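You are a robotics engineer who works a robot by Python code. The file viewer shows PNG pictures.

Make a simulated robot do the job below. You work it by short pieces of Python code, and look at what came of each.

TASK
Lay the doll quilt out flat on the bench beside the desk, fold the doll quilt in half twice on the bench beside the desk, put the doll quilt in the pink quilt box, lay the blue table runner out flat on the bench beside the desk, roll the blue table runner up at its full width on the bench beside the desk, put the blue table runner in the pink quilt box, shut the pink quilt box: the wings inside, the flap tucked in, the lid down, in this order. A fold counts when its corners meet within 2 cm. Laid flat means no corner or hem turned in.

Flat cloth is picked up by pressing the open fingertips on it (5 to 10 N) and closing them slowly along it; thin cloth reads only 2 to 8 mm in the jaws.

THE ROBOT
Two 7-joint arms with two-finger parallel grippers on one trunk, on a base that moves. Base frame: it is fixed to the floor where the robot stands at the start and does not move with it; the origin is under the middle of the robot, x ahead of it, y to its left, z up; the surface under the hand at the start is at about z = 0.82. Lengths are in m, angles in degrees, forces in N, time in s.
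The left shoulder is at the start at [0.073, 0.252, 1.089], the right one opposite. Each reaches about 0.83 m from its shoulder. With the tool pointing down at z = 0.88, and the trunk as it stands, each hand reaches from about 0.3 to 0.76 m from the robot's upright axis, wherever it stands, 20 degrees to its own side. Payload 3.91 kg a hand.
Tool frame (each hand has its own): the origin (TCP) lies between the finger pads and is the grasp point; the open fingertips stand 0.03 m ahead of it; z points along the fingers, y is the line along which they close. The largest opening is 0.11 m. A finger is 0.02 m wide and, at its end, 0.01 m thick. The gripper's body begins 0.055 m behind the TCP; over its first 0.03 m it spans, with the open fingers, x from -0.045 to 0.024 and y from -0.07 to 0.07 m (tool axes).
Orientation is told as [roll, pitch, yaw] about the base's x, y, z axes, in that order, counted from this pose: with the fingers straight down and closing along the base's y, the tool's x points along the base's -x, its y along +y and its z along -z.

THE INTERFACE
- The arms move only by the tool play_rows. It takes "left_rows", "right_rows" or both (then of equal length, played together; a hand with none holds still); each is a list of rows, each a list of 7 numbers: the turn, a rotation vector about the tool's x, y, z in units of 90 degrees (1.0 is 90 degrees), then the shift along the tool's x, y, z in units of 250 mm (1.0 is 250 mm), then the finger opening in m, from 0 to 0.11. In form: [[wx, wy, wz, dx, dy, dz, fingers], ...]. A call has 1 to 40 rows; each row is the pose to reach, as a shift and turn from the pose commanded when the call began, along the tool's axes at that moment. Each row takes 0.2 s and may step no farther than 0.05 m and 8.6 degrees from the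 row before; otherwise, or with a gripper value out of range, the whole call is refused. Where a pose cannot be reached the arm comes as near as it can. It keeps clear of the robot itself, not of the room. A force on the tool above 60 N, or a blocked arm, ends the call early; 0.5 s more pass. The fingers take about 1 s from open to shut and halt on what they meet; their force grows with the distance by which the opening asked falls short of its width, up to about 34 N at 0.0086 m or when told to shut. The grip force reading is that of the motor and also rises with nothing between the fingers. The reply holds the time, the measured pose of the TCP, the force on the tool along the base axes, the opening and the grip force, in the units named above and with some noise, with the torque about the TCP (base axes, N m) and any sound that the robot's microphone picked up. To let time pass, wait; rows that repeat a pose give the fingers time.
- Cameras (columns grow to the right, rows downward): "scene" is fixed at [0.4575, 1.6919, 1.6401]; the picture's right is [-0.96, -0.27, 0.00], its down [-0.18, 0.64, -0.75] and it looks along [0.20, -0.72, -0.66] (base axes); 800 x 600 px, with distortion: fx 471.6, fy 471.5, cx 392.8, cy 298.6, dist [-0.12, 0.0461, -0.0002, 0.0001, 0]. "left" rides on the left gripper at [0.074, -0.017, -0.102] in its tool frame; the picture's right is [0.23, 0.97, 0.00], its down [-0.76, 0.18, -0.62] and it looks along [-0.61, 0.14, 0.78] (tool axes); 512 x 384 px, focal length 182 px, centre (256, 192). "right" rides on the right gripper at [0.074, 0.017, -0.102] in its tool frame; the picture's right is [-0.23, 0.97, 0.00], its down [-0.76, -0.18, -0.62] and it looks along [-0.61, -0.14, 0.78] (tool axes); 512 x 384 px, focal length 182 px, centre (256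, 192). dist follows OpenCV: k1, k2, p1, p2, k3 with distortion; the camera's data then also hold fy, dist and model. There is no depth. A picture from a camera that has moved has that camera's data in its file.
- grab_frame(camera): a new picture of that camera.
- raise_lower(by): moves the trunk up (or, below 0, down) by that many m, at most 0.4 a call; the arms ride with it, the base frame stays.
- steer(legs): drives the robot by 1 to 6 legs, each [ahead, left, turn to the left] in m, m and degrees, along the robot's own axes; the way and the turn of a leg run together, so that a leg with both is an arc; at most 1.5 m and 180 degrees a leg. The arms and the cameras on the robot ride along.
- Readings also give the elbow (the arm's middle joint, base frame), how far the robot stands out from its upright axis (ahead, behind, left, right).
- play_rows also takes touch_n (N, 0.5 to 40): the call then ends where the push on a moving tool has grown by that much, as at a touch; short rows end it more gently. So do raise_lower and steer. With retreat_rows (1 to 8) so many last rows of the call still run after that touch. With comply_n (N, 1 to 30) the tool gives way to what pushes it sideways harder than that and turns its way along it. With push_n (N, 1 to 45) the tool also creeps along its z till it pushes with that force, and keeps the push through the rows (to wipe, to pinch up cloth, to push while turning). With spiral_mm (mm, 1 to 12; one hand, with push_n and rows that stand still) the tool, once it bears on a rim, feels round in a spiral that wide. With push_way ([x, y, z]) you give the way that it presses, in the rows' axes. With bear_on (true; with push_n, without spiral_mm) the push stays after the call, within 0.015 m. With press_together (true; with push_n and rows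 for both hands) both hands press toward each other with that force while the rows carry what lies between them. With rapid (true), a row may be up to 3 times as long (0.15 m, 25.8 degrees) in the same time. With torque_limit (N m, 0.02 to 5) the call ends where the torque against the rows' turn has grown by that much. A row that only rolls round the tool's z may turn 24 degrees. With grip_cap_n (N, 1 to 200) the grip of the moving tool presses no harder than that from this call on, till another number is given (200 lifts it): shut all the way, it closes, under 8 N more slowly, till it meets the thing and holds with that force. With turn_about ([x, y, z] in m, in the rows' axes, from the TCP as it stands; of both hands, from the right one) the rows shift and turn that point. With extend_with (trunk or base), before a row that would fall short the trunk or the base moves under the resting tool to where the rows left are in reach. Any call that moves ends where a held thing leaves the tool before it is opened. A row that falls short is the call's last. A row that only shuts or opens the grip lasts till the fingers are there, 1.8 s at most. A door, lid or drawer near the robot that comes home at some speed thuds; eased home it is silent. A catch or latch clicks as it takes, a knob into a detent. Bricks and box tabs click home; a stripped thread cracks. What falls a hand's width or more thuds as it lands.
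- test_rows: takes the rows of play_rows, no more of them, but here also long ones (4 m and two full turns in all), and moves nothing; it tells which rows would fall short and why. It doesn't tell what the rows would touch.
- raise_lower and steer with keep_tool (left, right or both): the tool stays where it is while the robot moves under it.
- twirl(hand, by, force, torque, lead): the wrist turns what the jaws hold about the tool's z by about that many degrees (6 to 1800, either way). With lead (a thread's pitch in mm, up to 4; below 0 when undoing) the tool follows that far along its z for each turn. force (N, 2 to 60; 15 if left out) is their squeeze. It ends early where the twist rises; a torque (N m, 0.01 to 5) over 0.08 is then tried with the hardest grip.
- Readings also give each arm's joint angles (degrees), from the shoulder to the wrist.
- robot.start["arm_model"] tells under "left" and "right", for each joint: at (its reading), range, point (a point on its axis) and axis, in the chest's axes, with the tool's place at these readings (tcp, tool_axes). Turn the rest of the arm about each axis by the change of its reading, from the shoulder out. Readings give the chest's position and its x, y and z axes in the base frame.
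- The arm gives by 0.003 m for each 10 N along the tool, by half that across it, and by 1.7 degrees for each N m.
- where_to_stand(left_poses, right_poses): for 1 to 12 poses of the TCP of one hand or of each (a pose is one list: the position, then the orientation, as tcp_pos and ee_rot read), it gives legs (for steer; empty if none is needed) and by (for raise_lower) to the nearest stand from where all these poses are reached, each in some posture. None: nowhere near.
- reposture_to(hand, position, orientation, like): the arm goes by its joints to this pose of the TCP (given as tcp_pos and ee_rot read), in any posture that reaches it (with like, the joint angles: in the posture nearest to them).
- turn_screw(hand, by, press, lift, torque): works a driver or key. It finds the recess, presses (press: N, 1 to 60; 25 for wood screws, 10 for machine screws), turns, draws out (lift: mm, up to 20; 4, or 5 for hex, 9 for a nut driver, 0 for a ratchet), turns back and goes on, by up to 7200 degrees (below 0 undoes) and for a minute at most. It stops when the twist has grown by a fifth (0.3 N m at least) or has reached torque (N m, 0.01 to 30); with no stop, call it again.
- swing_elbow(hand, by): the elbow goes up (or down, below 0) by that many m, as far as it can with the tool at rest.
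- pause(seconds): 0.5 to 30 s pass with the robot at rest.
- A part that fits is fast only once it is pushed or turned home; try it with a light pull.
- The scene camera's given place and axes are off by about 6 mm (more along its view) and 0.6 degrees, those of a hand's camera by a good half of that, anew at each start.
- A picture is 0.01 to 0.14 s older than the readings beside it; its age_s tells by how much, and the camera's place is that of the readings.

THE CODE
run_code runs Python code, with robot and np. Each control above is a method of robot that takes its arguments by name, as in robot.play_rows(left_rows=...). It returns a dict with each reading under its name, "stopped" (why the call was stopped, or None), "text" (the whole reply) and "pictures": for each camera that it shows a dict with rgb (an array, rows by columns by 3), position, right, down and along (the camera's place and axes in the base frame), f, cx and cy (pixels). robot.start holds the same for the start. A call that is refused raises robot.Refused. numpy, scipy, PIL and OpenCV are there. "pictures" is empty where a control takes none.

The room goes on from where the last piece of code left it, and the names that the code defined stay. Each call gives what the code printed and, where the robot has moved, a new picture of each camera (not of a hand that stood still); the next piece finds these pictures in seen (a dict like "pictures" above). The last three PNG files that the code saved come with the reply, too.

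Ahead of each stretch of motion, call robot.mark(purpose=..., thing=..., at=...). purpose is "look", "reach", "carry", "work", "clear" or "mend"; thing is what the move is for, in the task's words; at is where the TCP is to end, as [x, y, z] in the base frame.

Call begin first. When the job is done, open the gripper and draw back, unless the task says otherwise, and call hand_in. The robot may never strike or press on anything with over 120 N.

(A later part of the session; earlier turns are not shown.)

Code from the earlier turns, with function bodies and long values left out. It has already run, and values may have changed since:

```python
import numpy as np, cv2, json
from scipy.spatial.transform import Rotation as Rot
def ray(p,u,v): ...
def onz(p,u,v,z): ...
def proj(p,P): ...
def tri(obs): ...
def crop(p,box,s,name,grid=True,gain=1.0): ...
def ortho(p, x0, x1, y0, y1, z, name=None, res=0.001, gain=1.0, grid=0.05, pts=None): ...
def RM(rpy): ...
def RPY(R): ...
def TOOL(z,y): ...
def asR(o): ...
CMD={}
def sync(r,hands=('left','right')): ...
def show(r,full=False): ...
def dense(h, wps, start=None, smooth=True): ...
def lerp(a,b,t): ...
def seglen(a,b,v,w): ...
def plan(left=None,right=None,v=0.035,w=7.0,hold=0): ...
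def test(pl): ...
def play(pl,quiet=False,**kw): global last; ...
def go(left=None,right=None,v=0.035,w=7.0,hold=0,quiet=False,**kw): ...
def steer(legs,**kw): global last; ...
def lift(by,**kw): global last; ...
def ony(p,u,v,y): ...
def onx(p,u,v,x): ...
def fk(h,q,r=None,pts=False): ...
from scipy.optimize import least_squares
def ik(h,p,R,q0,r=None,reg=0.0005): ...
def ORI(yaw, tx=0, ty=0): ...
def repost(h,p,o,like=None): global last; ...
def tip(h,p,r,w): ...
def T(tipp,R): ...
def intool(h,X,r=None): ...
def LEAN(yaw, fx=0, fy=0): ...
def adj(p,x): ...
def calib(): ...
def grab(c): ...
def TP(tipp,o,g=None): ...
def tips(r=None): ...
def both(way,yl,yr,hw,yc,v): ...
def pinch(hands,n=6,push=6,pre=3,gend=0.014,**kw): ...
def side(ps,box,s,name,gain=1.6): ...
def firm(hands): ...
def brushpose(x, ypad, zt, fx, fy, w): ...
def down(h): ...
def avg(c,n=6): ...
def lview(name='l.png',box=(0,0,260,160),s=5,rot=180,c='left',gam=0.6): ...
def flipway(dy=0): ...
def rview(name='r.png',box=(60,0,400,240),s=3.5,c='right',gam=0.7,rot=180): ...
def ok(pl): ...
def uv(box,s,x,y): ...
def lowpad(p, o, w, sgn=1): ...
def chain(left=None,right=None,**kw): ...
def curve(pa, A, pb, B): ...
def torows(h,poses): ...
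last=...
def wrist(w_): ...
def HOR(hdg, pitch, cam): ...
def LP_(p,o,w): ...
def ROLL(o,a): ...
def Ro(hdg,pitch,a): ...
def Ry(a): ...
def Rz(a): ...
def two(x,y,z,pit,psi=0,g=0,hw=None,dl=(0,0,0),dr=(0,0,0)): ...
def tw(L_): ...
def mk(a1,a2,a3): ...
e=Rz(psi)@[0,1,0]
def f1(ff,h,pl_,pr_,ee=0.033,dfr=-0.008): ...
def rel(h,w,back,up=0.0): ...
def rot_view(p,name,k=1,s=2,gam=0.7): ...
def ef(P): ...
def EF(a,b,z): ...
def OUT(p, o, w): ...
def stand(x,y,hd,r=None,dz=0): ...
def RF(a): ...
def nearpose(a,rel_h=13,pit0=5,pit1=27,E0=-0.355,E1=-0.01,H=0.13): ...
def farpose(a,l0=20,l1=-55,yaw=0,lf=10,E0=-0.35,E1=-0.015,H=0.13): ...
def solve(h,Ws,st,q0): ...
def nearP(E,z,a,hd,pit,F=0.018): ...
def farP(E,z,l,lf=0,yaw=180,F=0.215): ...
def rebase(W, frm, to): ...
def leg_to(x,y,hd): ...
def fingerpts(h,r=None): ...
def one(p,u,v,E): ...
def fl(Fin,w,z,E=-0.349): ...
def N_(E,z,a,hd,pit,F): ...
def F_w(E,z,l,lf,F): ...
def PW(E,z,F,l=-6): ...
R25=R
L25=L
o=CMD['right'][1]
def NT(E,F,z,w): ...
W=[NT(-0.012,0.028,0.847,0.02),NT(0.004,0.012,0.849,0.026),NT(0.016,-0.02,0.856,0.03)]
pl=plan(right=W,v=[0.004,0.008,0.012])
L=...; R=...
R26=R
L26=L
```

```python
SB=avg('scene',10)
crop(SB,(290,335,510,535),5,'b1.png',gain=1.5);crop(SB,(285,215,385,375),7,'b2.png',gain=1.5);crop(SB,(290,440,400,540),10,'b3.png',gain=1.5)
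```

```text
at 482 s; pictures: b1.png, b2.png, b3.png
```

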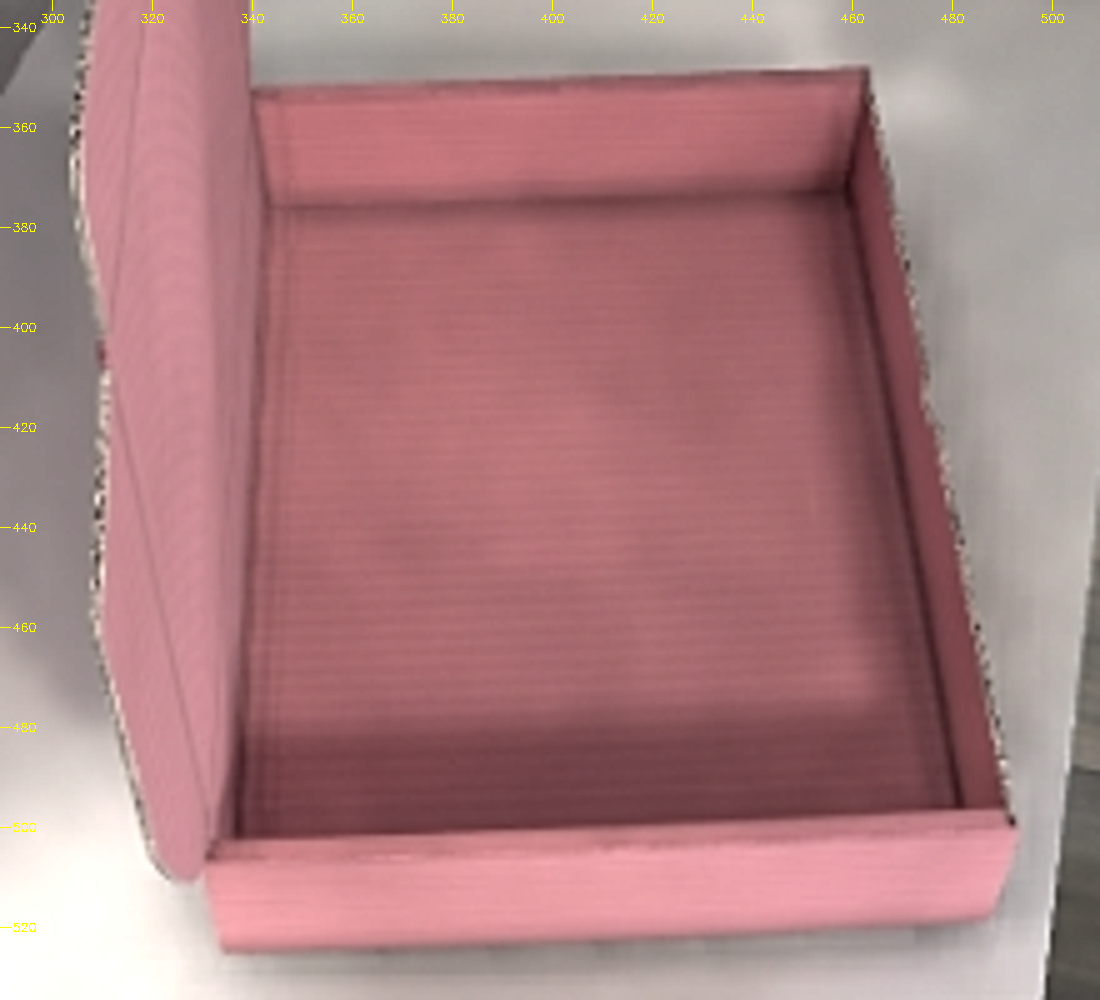

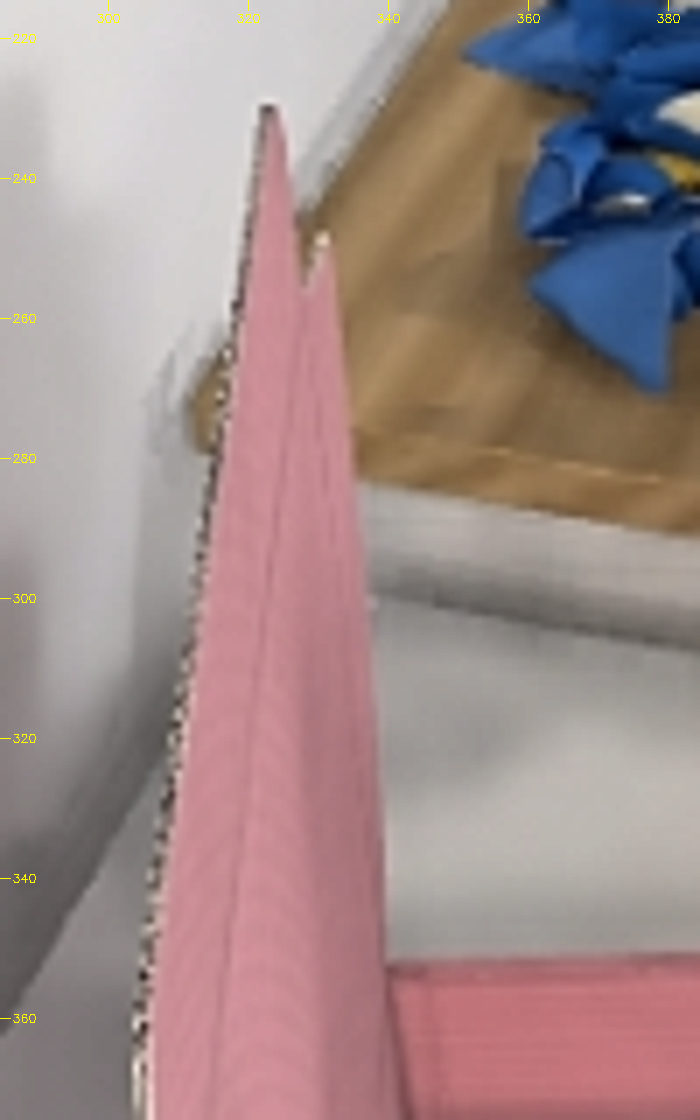

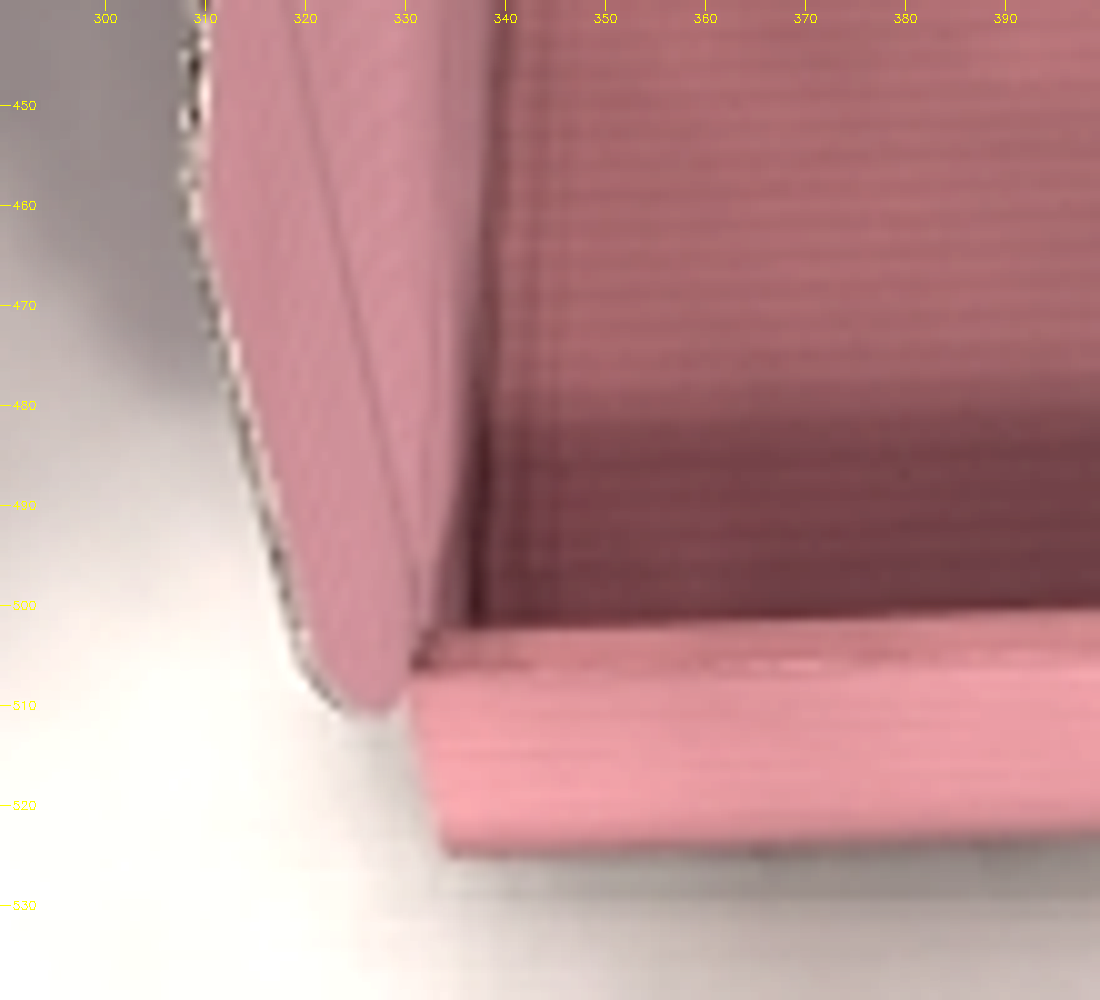

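```python
def boxpts(x,zr):
    x0,y0,a,W_,D_,H_=x;bu=Rz(a)@[1,0,0];bv=Rz(a)@[0,1,0]
    P=lambda u,v,z:np.array([x0,y0,0])+u*bu+v*bv+[0,0,z]
    t=0.003;ts=0.009
    return np.array([P(0,0,zr),P(0,W_,zr),P(D_,W_,zr),P(D_,0,zr),P(0,W_,zr-H_),P(D_,W_,zr-H_),P(t,ts,zr-H_+t),P(D_-t,ts,zr-H_+t)])
obs=np.array([(463.5,348),(492.7,499.5),(331,506),(340,352.5),(488,517.8),(334.3,524.7),(459,372.5),(343.5,376)])
for zr in(0.81,0.821,0.83):
    s=least_squares(lambda x:(proj(SB,boxpts(x,zr))-obs).ravel(),[0.48,0.87,14,0.41,0.29,0.08])
    print(zr,s.x.round(4),np.abs(s.fun).max().round(2),'desk',round(zr-s.x[5],4))
print(s.fun.round(1))
```

```text
0.81 [ 0.5079  0.8939 17.6702  0.3797  0.2967  0.0806] 0.91 desk 0.7294
0.821 [ 0.5073  0.9043 17.6703  0.3747  0.2928  0.0795] 0.9 desk 0.7415
0.83 [ 0.5068  0.9129 17.6704  0.3707  0.2895  0.0786] 0.9 desk 0.7514
[-0.1  0.3  0.4 -0.1 -0.2  0.2 -0.4 -0.2 -0.9  0.2  0.7 -0.2  0.7 -0.3
 -0.2  0.1]
at 482 s; pictures: none, as the robot has not moved
```

```python
BO=np.array([0.5075,0.900,0]);BA=17.67;bu=Rz(BA)@[1,0,0];bv=Rz(BA)@[0,1,0]
def BX(u,v,z): return BO+u*bu+v*bv+[0,0,z]
def buv(P): d=np.array(P)-BO;return np.round([d@bu,d@bv,P[2]],4)
def VO(camhd,lean=0,lhd=0):
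    # upright tool, camera toward heading camhd, tip leaned toward heading lhd
    ax=Rz(lhd)@[0,-1,0];return Rot.from_rotvec(ax*lean,degrees=True).as_matrix()@RM([0,0,camhd-180])
print(VO(90,20,0).T.round(2))
qL=last['left_joint angles'];qR=[100,35,-70,80,60,-85,0]
for hd,x,y in[(15,0.0,0.25),(25,0.02,0.22),(25,0.05,0.2),(35,0.05,0.15),(35,0.08,0.18)]:
    st=stand(x,y,hd);print('stand',x,y,hd)
    for h,F,ch in(('left',0.03,166.7),('right',0.205,-13.3)):
        Ws=[TP(EF(-0.15,F,0.83),VO(ch)),TP(EF(-0.09,F,0.95),VO(ch,12,76.7)),TP(EF(-0.02,F,1.05),VO(ch,25,76.7))]
        for t in solve(h,Ws,st,qL if h=='left' else qR): print('  ',h,t[0],t[1],round(t[2]))
for hd,x,y in[(17.7,0.02,0.95),(17.7,0.06,0.95)]:
    st=stand(x,y,hd);print('box stand',x,y,hd)
    for h,V,ch in(('left',0.26,107.7),('right',0.085,-72.3)):
        Ws=[TP(BX(0.22,V,1.03),VO(ch,25,17.7)),TP(BX(0.25,V,0.93),VO(ch,20,17.7)),TP(BX(0.12,V,0.75),VO(ch,0,17.7))]
        for t in solve(h,Ws,st,qL if h=='left' else qR): print('  ',h,t[0],t[1],round(t[2]))
```

```text
[[-0.    1.   -0.  ]
 [ 0.94  0.    0.34]
 [ 0.34  0.   -0.94]]
stand 0.0 0.25 15
   left [110.2  23.9 -82.5 103.3  81.  -95.2  50.2] 0.0 20
   left [ 124.    24.9  -79.6  101.4   86.7 -109.8   46.9] 0.0 5
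   left [ 143.3   26.4  -90.9   94.9   90.7 -113.    36.2] 0.0 2
   right [ 111.2    0.3  -75.3   50.1   73.   -94.7 -104.1] 0.0 20
   right [ 121.5   -5.5  -68.1   40.6   77.   -93.  -107.2] 0.0 18
   right [ 136.3  -19.   -81.7   10.7  102.1  -81.1 -120.1] 0.84 4
stand 0.02 0.22 25
   left [111.1  16.2 -83.7  98.   81.  -94.8  42.8] 0.0 20
   left [ 124.8   17.   -80.6   95.8   85.3 -107.8   39.1] 0.0 7
   left [ 139.6   18.   -86.1   88.8   85.5 -113.    28.3] 0.0 2
   right [109.3  14.9 -75.3  68.2  75.1 -96.4 -90.8] 0.0 19
   right [118.7  10.2 -68.5  61.7  78.1 -95.3 -92.5] 0.0 20
   right [127.9   0.6 -63.6  43.7  79.3 -88.5 -99.4] 0.0 24
stand 0.05 0.2 25
   left [110.3  22.  -83.3 105.8  81.2 -95.2  44.7] 0.0 20
   left [ 124.3   22.8  -79.7  103.6   86.5 -108.6   41.1] 0.0 6
   left [ 140.7   24.1  -86.5   96.4   87.6 -113.    30.1] 0.0 2
   right [109.1  12.8 -76.   71.2  75.2 -96.8 -85.7] 0.0 18
   right [118.5   8.  -69.   64.7  78.  -95.5 -87.5] 0.0 20
   right [127.5  -0.9 -64.   47.6  78.7 -88.5 -94.1] 0.0 22
stand 0.05 0.15 35
   left [111.8  14.4 -84.2  94.4  81.3 -94.1  31. ] 0.0 21
   left [ 125.3   14.8  -81.4   91.5   83.6 -105.3   26.9] 0.0 10
   left [ 136.6   14.7  -82.7   83.3   79.4 -111.1   15.7] 0.0 4
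   right [108.4  20.4 -74.7  74.3  75.6 -97.  -80.5] 0.0 18
   right [118.   15.9 -68.6  68.   77.5 -96.  -82.4] 0.0 19
   right [126.9   7.3 -64.5  51.7  77.2 -89.1 -88.8] 0.0 26
stand 0.08 0.18 35
   left [111.   14.7 -84.5 102.5  81.1 -95.   38.8] 0.0 20
   left [ 124.8   15.3  -80.3   99.9   85.6 -107.    35. ] 0.0 8
   left [ 137.6   16.1  -82.2   92.4   83.6 -113.    23.8] 0.0 2
   right [106.9  26.2 -75.   87.4  76.9 -97.9 -73.2] 0.0 17
   right [116.4  21.8 -68.3  82.   79.3 -97.6 -74.5] 0.0 17
   right [124.6  14.4 -64.   68.9  78.2 -91.8 -79.3] 0.0 23
box stand 0.02 0.95 17.7
   left [132.3  13.7 -81.7  70.1  75.8 -90.2 -34.4] 0.0 25
   left [124.    9.7 -84.7  59.2  74.3 -83.4 -40.2] 0.0 32
   left [108.2  15.8 -89.9  75.2  78.9 -83.6 -29.9] 0.0 31
   right [125.   18.5 -69.6  74.6  67.2 -96.9 -39. ] 0.0 18
   right [117.6  15.1 -72.9  64.2  65.2 -89.3 -44.3] 0.0 26
   right [100.5  21.7 -77.7  79.5  70.5 -90.7 -34.5] 0.0 24
box stand 0.06 0.95 17.7
   left [131.9  19.4 -80.3  82.8  76.2 -93.1 -27.9] 0.0 22
   left [123.5  16.7 -84.2  74.3  73.6 -86.1 -32.6] 0.0 29
   left [107.4  21.4 -90.2  87.3  77.6 -84.3 -23.3] 0.0 31
   right [ 124.4   20.5  -69.2   84.6   68.4 -100.2  -31.7] 0.0 15
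   right [116.6  18.4 -73.1  76.2  65.6 -92.4 -36.3] 0.0 23
   right [ 99.3  23.7 -78.8  89.1  70.2 -91.7 -27.1] 0.0 23
at 482 s; pictures: none, as the robot has not moved
```

```python
robot.mark(purpose='reach',thing='doll quilt',at=[float(x) for x in EF(-0.15,0.2,0.87)])
r=steer([leg_to(0.03,0.2,28)])
print(tips())
SQ=avg('scene',6);crop(SQ,(400,190,540,290),8,'sc.png',gain=1.5)
oLq=VO(166.7);oRq=VO(-13.3)
pR=CMD['right'];pL=CMD['left']
Wr=[TP([0.40,0.42,0.93],lerp(pR,(pR[0],oRq,0.03),0.35)[1],0.04),TP(EF(-0.15,0.12,0.93),lerp(pR,(pR[0],oRq,0.03),0.75)[1],0.05),TP(EF(-0.15,0.205,0.90),oRq,0.065)]
Wl=[TP([0.41,0.69,0.90],lerp(pL,(pL[0],oLq,0.03),0.2)[1],0.045),TP([0.41,0.60,0.92],lerp(pL,(pL[0],oLq,0.03),0.6)[1],0.055),TP(EF(-0.15,0.03,0.90),oLq,0.065)]
pl=plan(left=Wl,right=Wr,v=0.04,w=8);print(len(pl['left']));ok(pl)
```

```text
t 486.7 stopped: None
  left [0.4045, 0.7211, 0.9027] [2.2, -14.0, -42.6] F [1.0, -1.4, 0.8] w 0.04 gf 0.2 q [111.2, 51.6, -75.3, 92.6, 89.5, -84.2, -30.4]
  right [0.2635, 0.509, 0.883] [-63.0, 0.1, 140.9] F [0.4, -0.7, 0.8] w 0.0306 gf 0.0 q [108.0, -13.1, -104.9, 117.0, 12.9, -105.1, 13.2]
  | stops so far: 1
  | cut short: leg 1
[0.0283, 0.2029, 28.1] [0.63, 0.307, 0.568, 0.319]
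{'left': array([0.4106, 0.717 , 0.8736]), 'right': array([0.2804, 0.5297, 0.8694])}
14
every row is in reach
at 487 s; pictures: scene, right, left, sc.png
```

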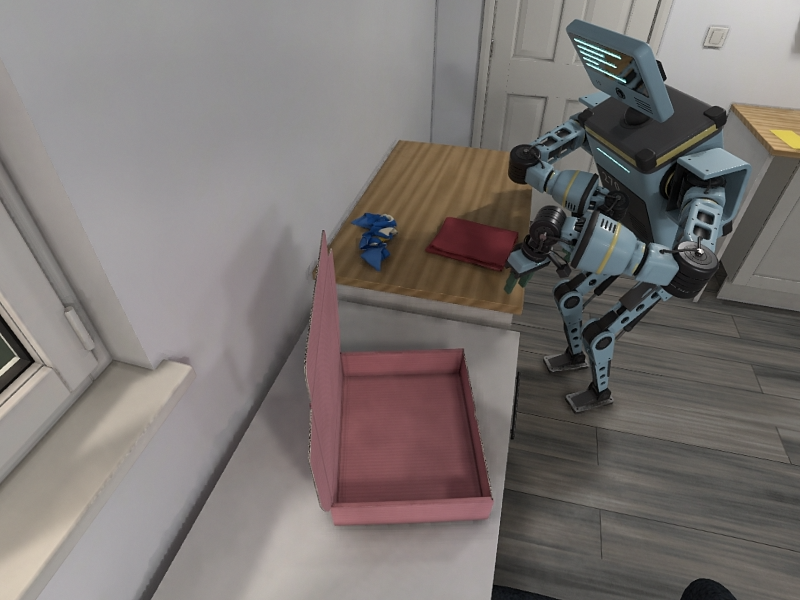

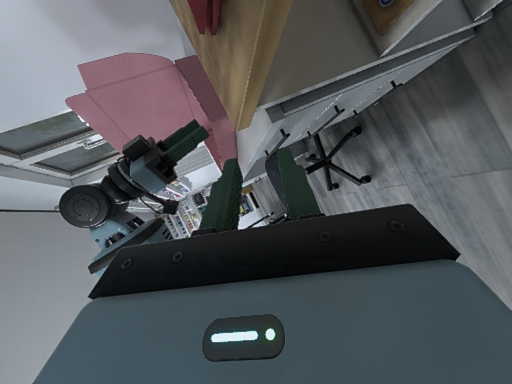

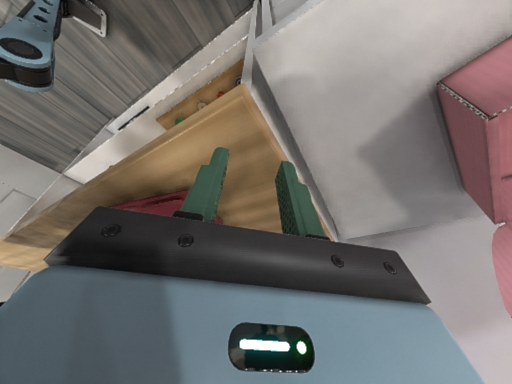

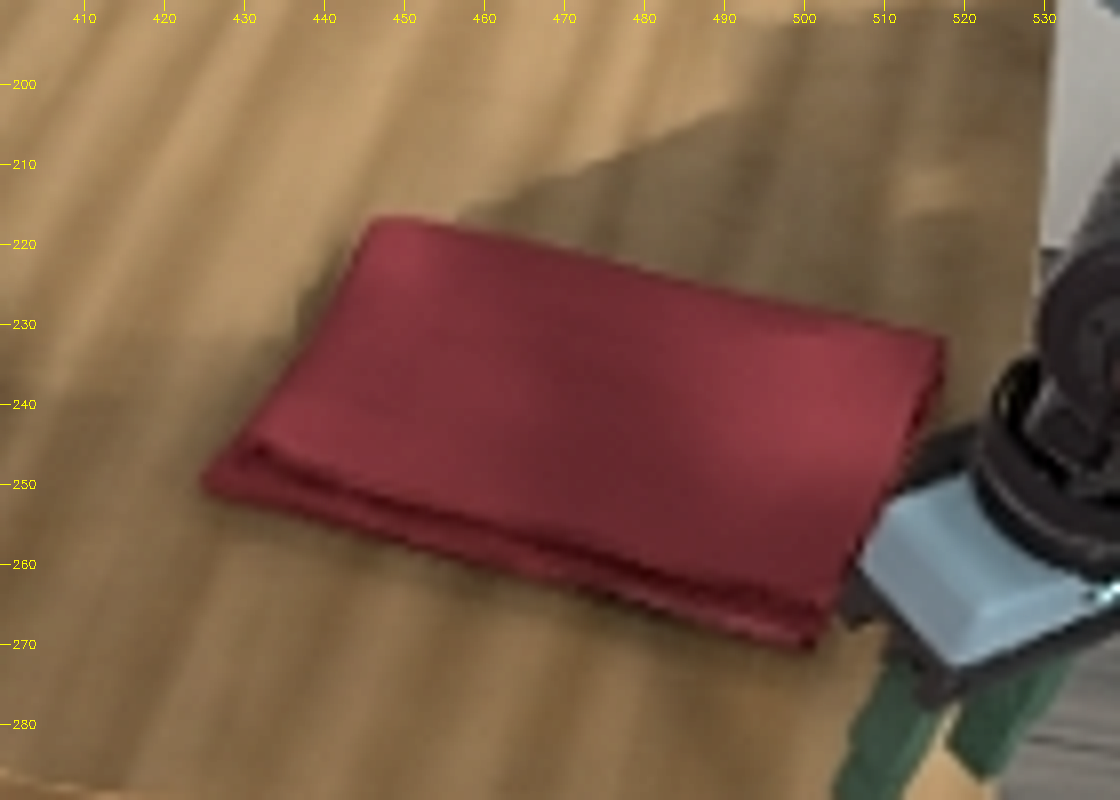

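```python
RB1=avg('right',6);LB1=avg('left',6)
crop(RB1,(55,40,245,180),6,'rb.png',gain=1.4)
r=play(pl)
R=avg('right',4);L=avg('left',4);rot_view(R,'r.png',0);rot_view(L,'l.png',0)
```

```text
t 490.3 stopped: None
  left [0.4398, 0.4352, 0.9297] [-0.1, 0.2, -13.4] F [-0.5, -0.4, -0.2] w 0.0645 gf 0.0 q [118.0, 14.9, -80.6, 97.4, 88.4, -99.0, 40.8]
  right [0.6096, 0.3961, 0.9303] [-0.1, 0.0, 166.8] F [-0.2, -0.2, -0.4] w 0.0647 gf 0.1 q [121.1, 18.4, -83.6, 71.7, 88.1, -96.1, -85.6]
  | left joints allow a turn about the tool's z of: [210.0, -130.0]
  | right joints allow a turn about the tool's z of: [250.0, -80.0]
  | stops so far: 1
at 490 s; pictures: scene, right, left, rb.png, r.png, l.png
```

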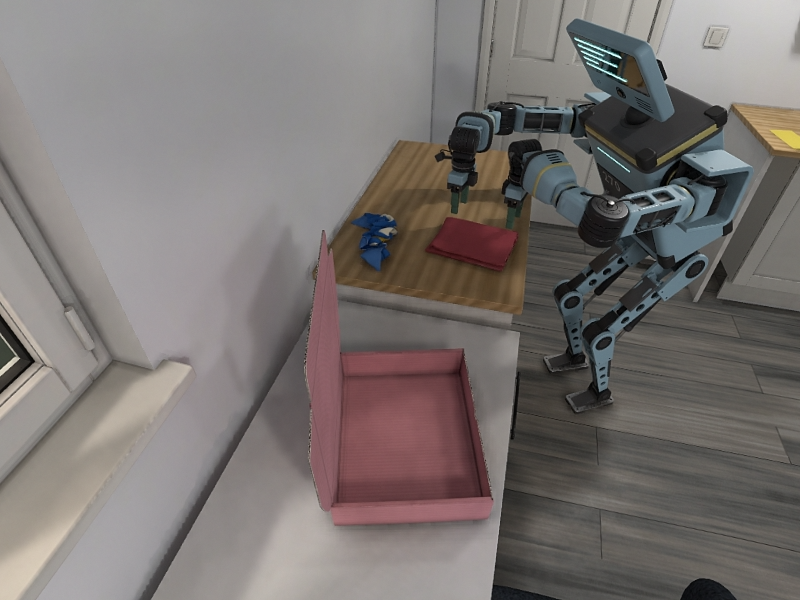

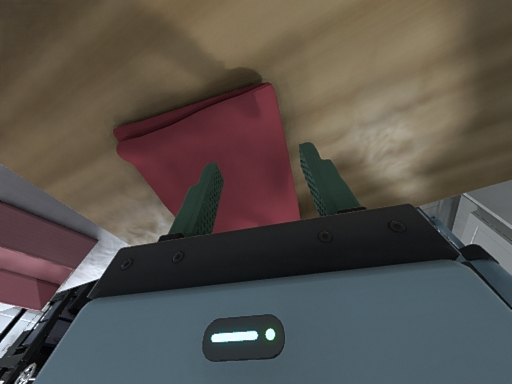

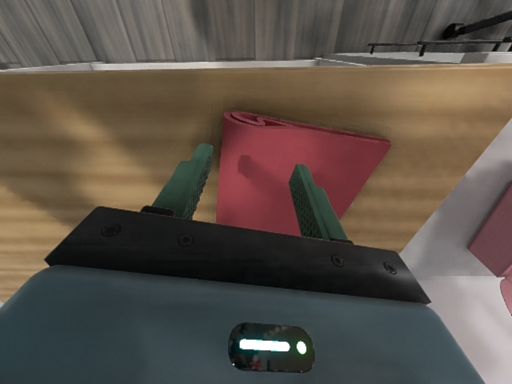

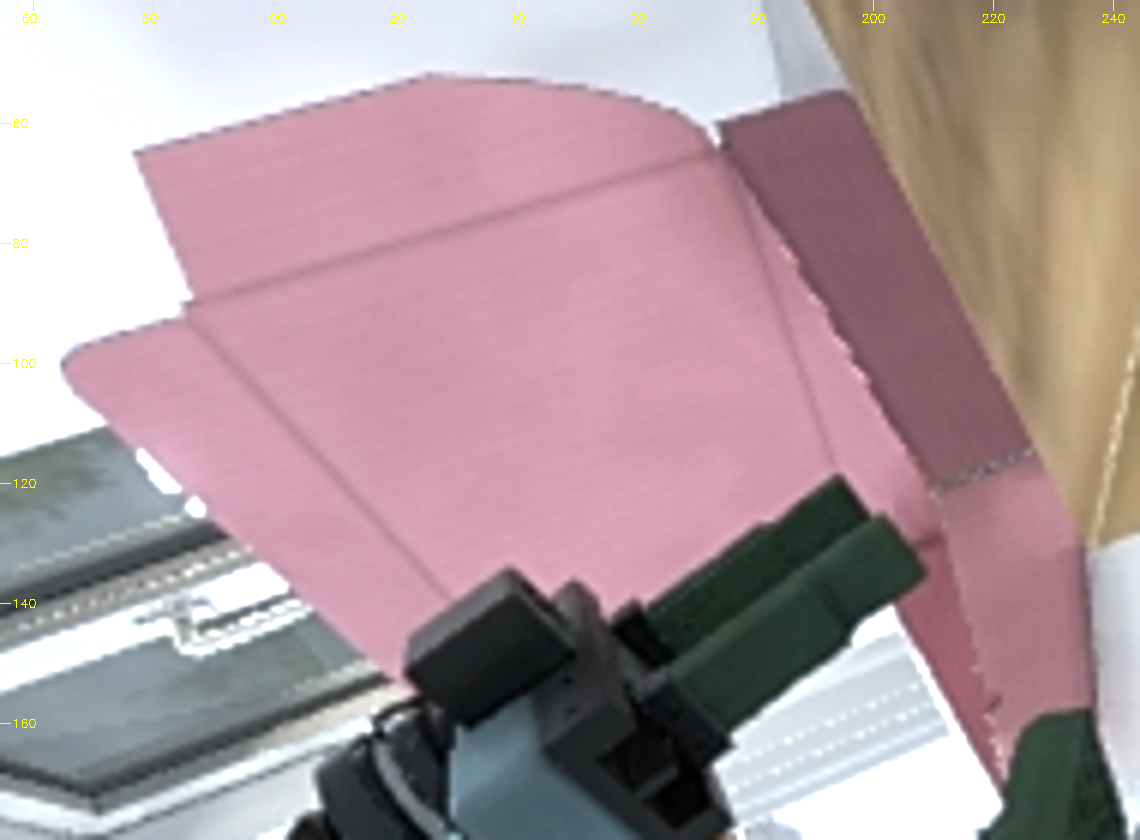

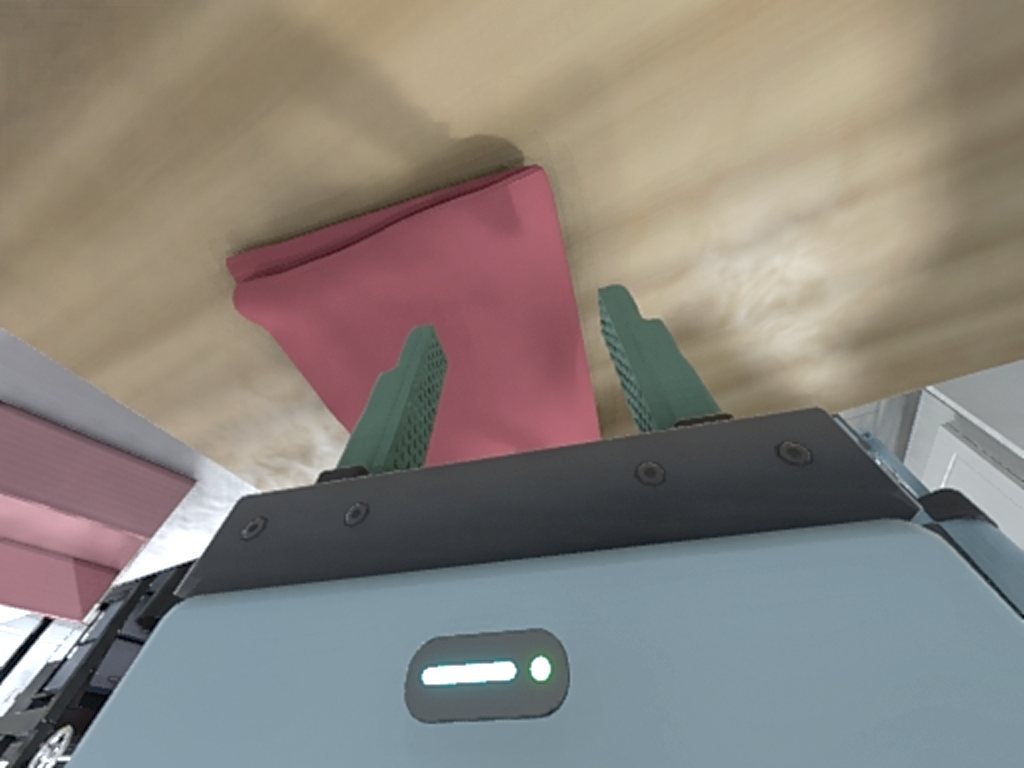

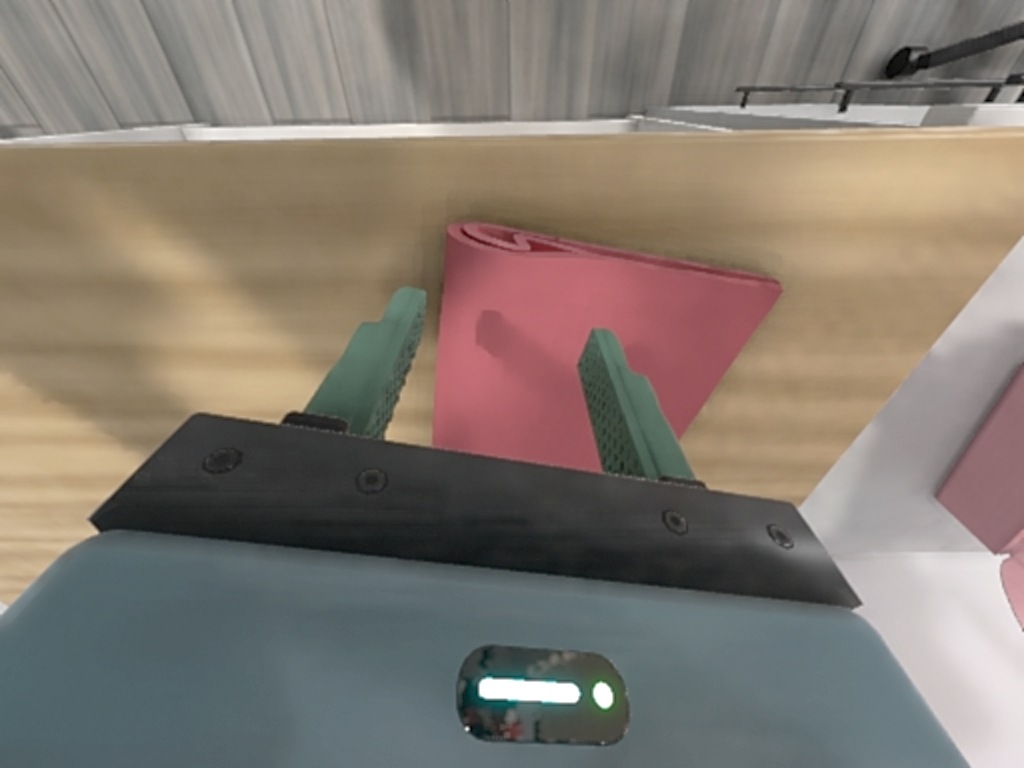

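```python
R27=R;L27=L
crop(L,(210,95,310,155),11,'l.png',gain=1.5);crop(R,(100,70,310,230),5,'r.png',gain=1.6)
for px in[(223.3,115),(221,150),(217,220)]: print('L nose',ef(onz(L27,*px,0.84)))
for px in[(273,85),(280,120),(291,170),(299,215)]: print('R nose',ef(onz(R27,*px,0.838)))
for px,z in[((113.5,130),.829),((117,148),.843),((200,100),.829)]: print('R far',ef(onz(R27,*px,z)))
for px,z in[((236,111.5),.828),((255,126),.858),((390,145),.847)]: print('L near',ef(onz(L27,*px,z)))
print(tri([(L27,245,124),(SQ,517.3,232.5)]))
```

```text
L nose [-0.1881  0.0136]
L nose [-0.1862  0.0523]
L nose [-0.1797  0.1699]
R nose [-0.1748  0.2476]
R nose [-0.1766  0.2144]
R nose [-0.1811  0.1506]
R nose [-0.1843  0.0671]
R far [0.0088 0.2432]
R far [0.0074 0.2271]
R far [-0.0999  0.2499]
L near [-0.1767  0.0107]
L near [-0.1557  0.0112]
L near [-0.0089  0.0018]
(array([0.42  , 0.4243, 0.8595]), [0.0012, 0.0012])
at 490 s; pictures: l.png, r.png
```

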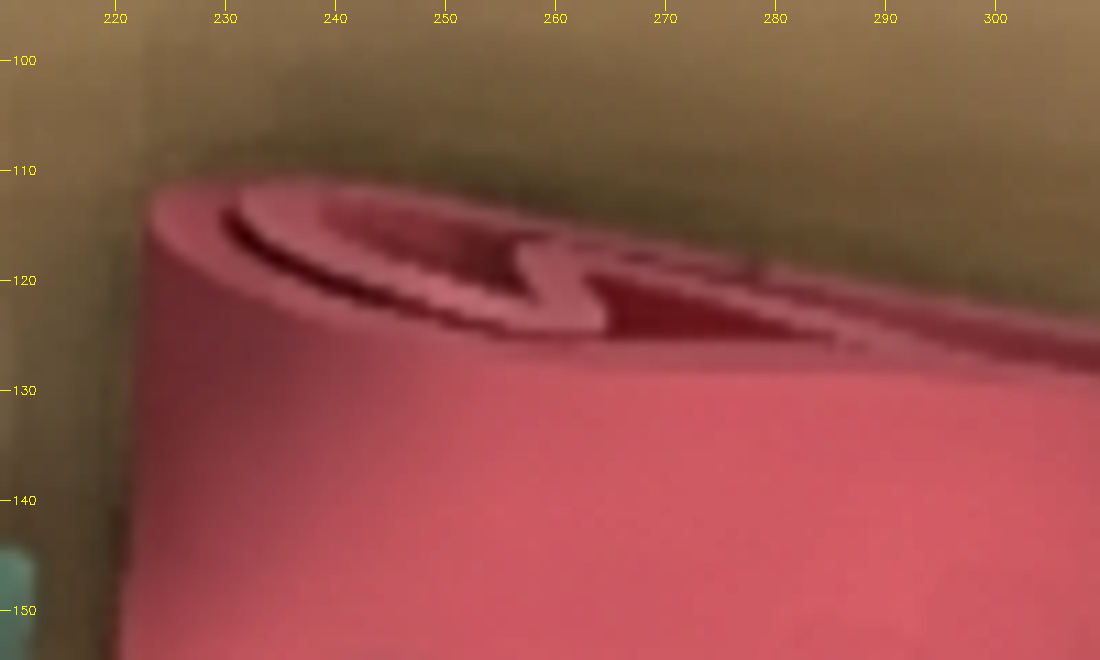

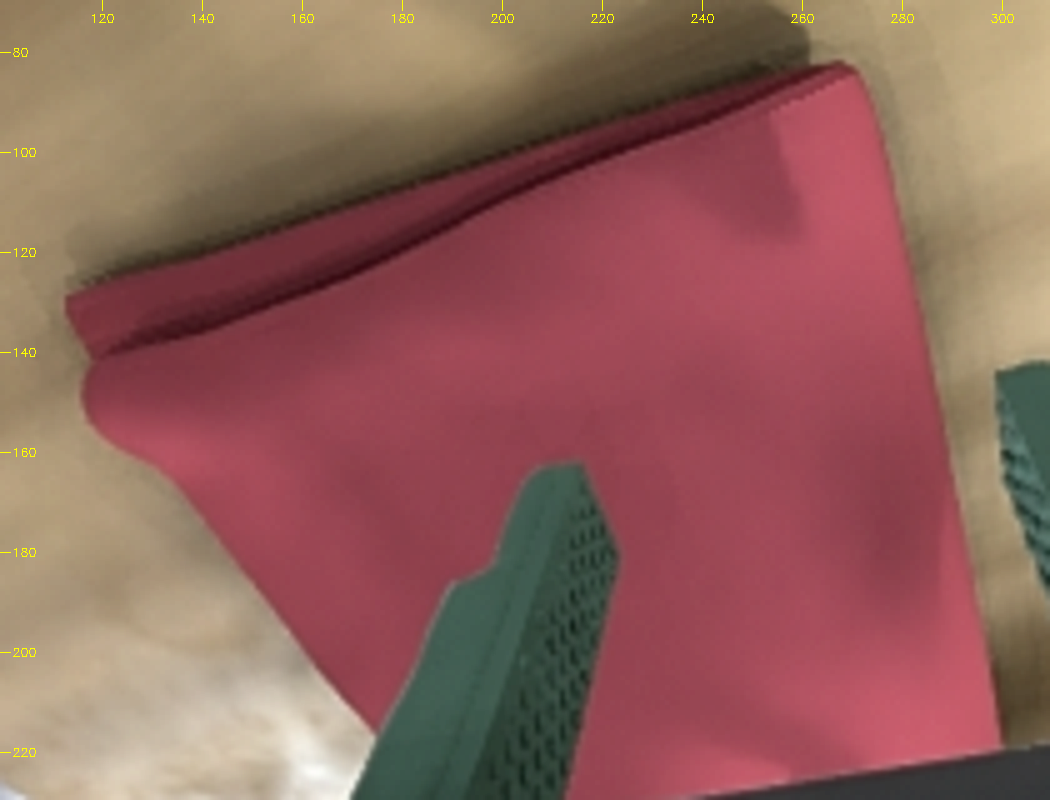

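```python
E_=np.array(e)
def INN(Ein,F,z,w,ch,lean=8):
    o=VO(ch,lean,76.7);y=o[:,1]*np.sign(o[:,1]@E_)
    return TP(EF(Ein,F,z)-y*w/2,o,w)
Wl=[INN(-0.143,0.036,0.866,0.057,166.7),INN(-0.144,0.036,0.84,0.057,166.7)]
Wr=[INN(-0.136,0.215,0.866,0.054,-13.3),INN(-0.136,0.215,0.84,0.054,-13.3)]
pl=plan(left=Wl,right=Wr,v=[0.02,0.008])
if ok(pl):
    robot.mark(purpose='reach',thing='doll quilt',at=[float(x) for x in Wl[-1][0]])
    play(pl,quiet=True)
    r=play({h:[CMD[h]]*6 for h in('left','right')},push_n=5,bear_on=True)
    R=avg('right',3);L=avg('left',3);crop(L,(180,90,400,220),5,'l.png',gain=1.5);crop(R,(100,70,320,220),5,'r.png',gain=1.6)
    for h in('left','right'): print({k:(ef(P),P[2].round(4)) for k,P in fingerpts(h).items() if k[0]==1})
```

```text
every row is in reach
t 493.7 stopped: None
  left [0.4399, 0.409, 0.8627] [8.0, 0.0, -13.5] F [0.2, 0.1, 3.4] w 0.0573 gf 0.8 q [115.3, 9.1, -89.6, 97.5, 79.0, -96.1, 46.7]
  right [0.6157, 0.3788, 0.86] [-8.0, 0.2, 166.9] F [0.6, 0.1, 2.6] w 0.0538 gf 0.7 q [113.4, 26.3, -84.7, 81.3, 82.1, -83.1, -84.2]
  | left joints allow a turn about the tool's z of: [220.0, -130.0]
  | right joints allow a turn about the tool's z of: [260.0, -80.0]
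  | stops so far: 1
{(1, 1): (array([-0.143 ,  0.0254]), np.float64(0.837)), (1, -1): (array([-0.1998,  0.0252]), np.float64(0.829))}
{(1, 1): (array([-0.187 ,  0.2235]), np.float64(0.8266)), (1, -1): (array([-0.1337,  0.2233]), np.float64(0.8341))}
at 494 s; pictures: scene, right, left, l.png, r.png
```

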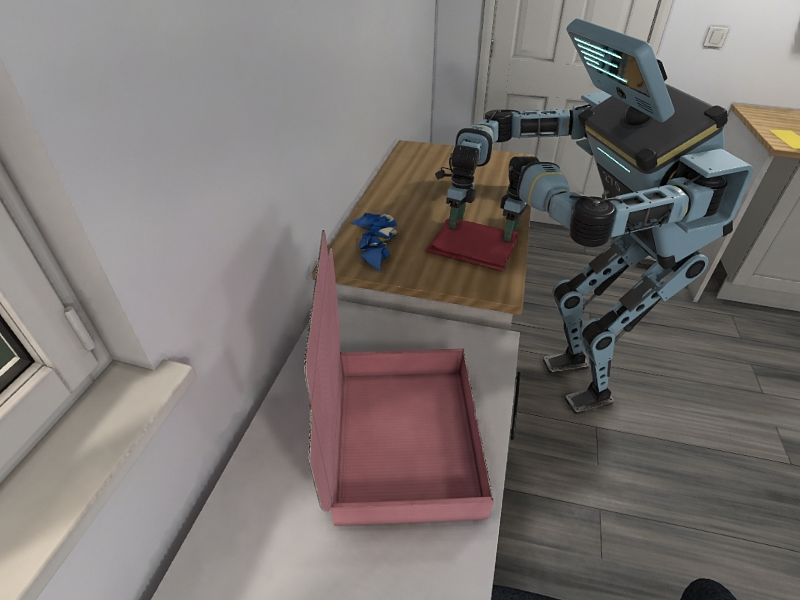

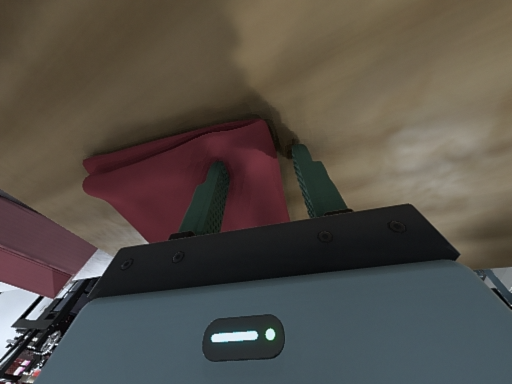

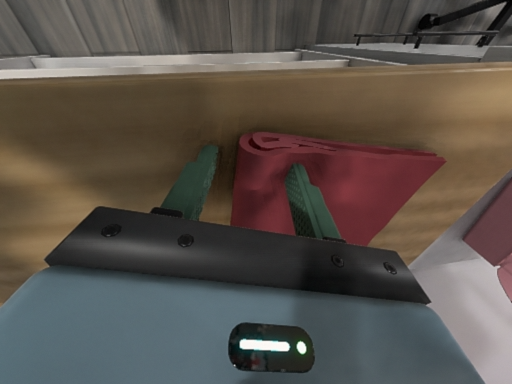

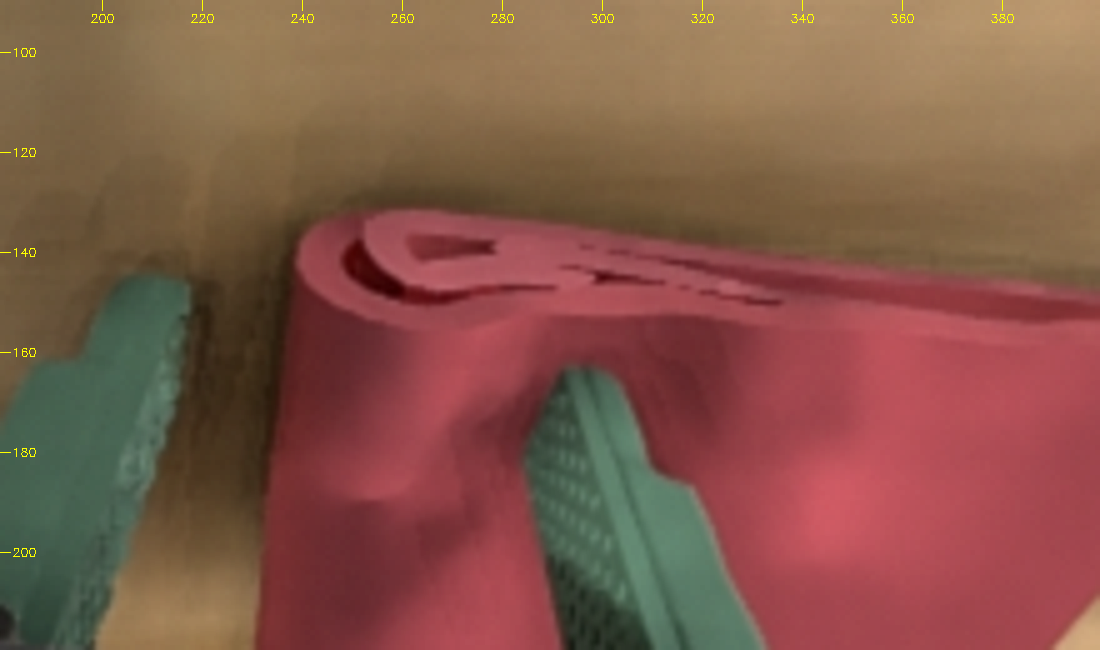

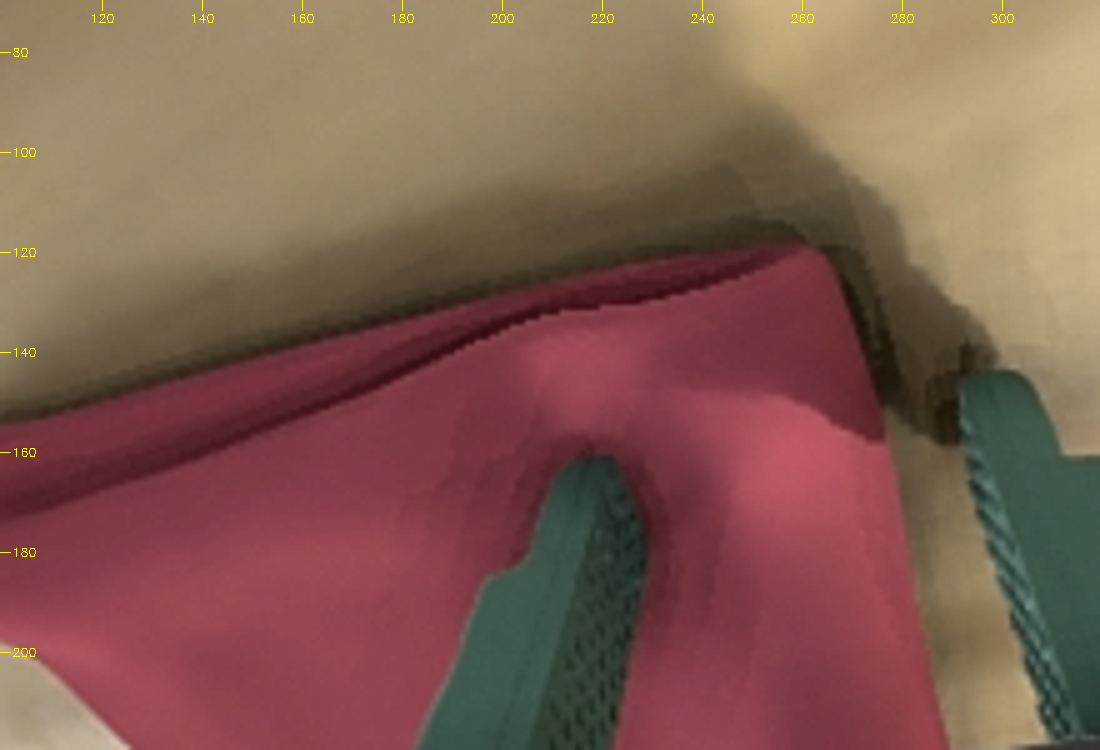

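```python
pl={}
for h in('left','right'):
    p,o,g=CMD[h];y=o[:,1]*np.sign(o[:,1]@E_)
    ws=np.linspace(g,0.02,8)[1:]
    rows=[(p,o,g)]+[(p+y*(g-w_)/2,o,w_) for w_ in ws]
    rows+=[(p+y*(g-0.016)/2,o,0.012),(p+y*(g-0.014)/2,o,0.0),(p+y*(g-0.014)/2,o,0.0)]
    pl[h]=rows
r=play(pl,push_n=5)
R=avg('right',3);L=avg('left',3);crop(L,(200,90,420,220),5,'l.png',gain=1.5);crop(R,(90,70,320,220),5,'r.png',gain=1.6)
S_=avg('scene',4);crop(S_,(400,190,540,290),8,'sc.png',gain=1.5)
```

```text
t 496.9 stopped: None
  left [0.445, 0.4279, 0.8647] [8.0, -0.1, -13.4] F [1.3, -1.4, 5.1] w 0.0152 gf 28.0 q [115.5, 11.3, -89.2, 96.9, 78.9, -96.0, 43.9]
  right [0.6196, 0.3984, 0.8631] [-8.2, 0.2, 166.7] F [-1.5, -1.7, 6.2] w 0.0124 gf 28.5 q [113.8, 22.6, -84.2, 76.4, 82.1, -83.3, -85.3]
  | left joints allow a turn about the tool's z of: [210.0, -130.0]
  | right joints allow a turn about the tool's z of: [260.0, -80.0]
  | stops so far: 1
at 497 s; pictures: scene, right, left, l.png, r.png, sc.png
```

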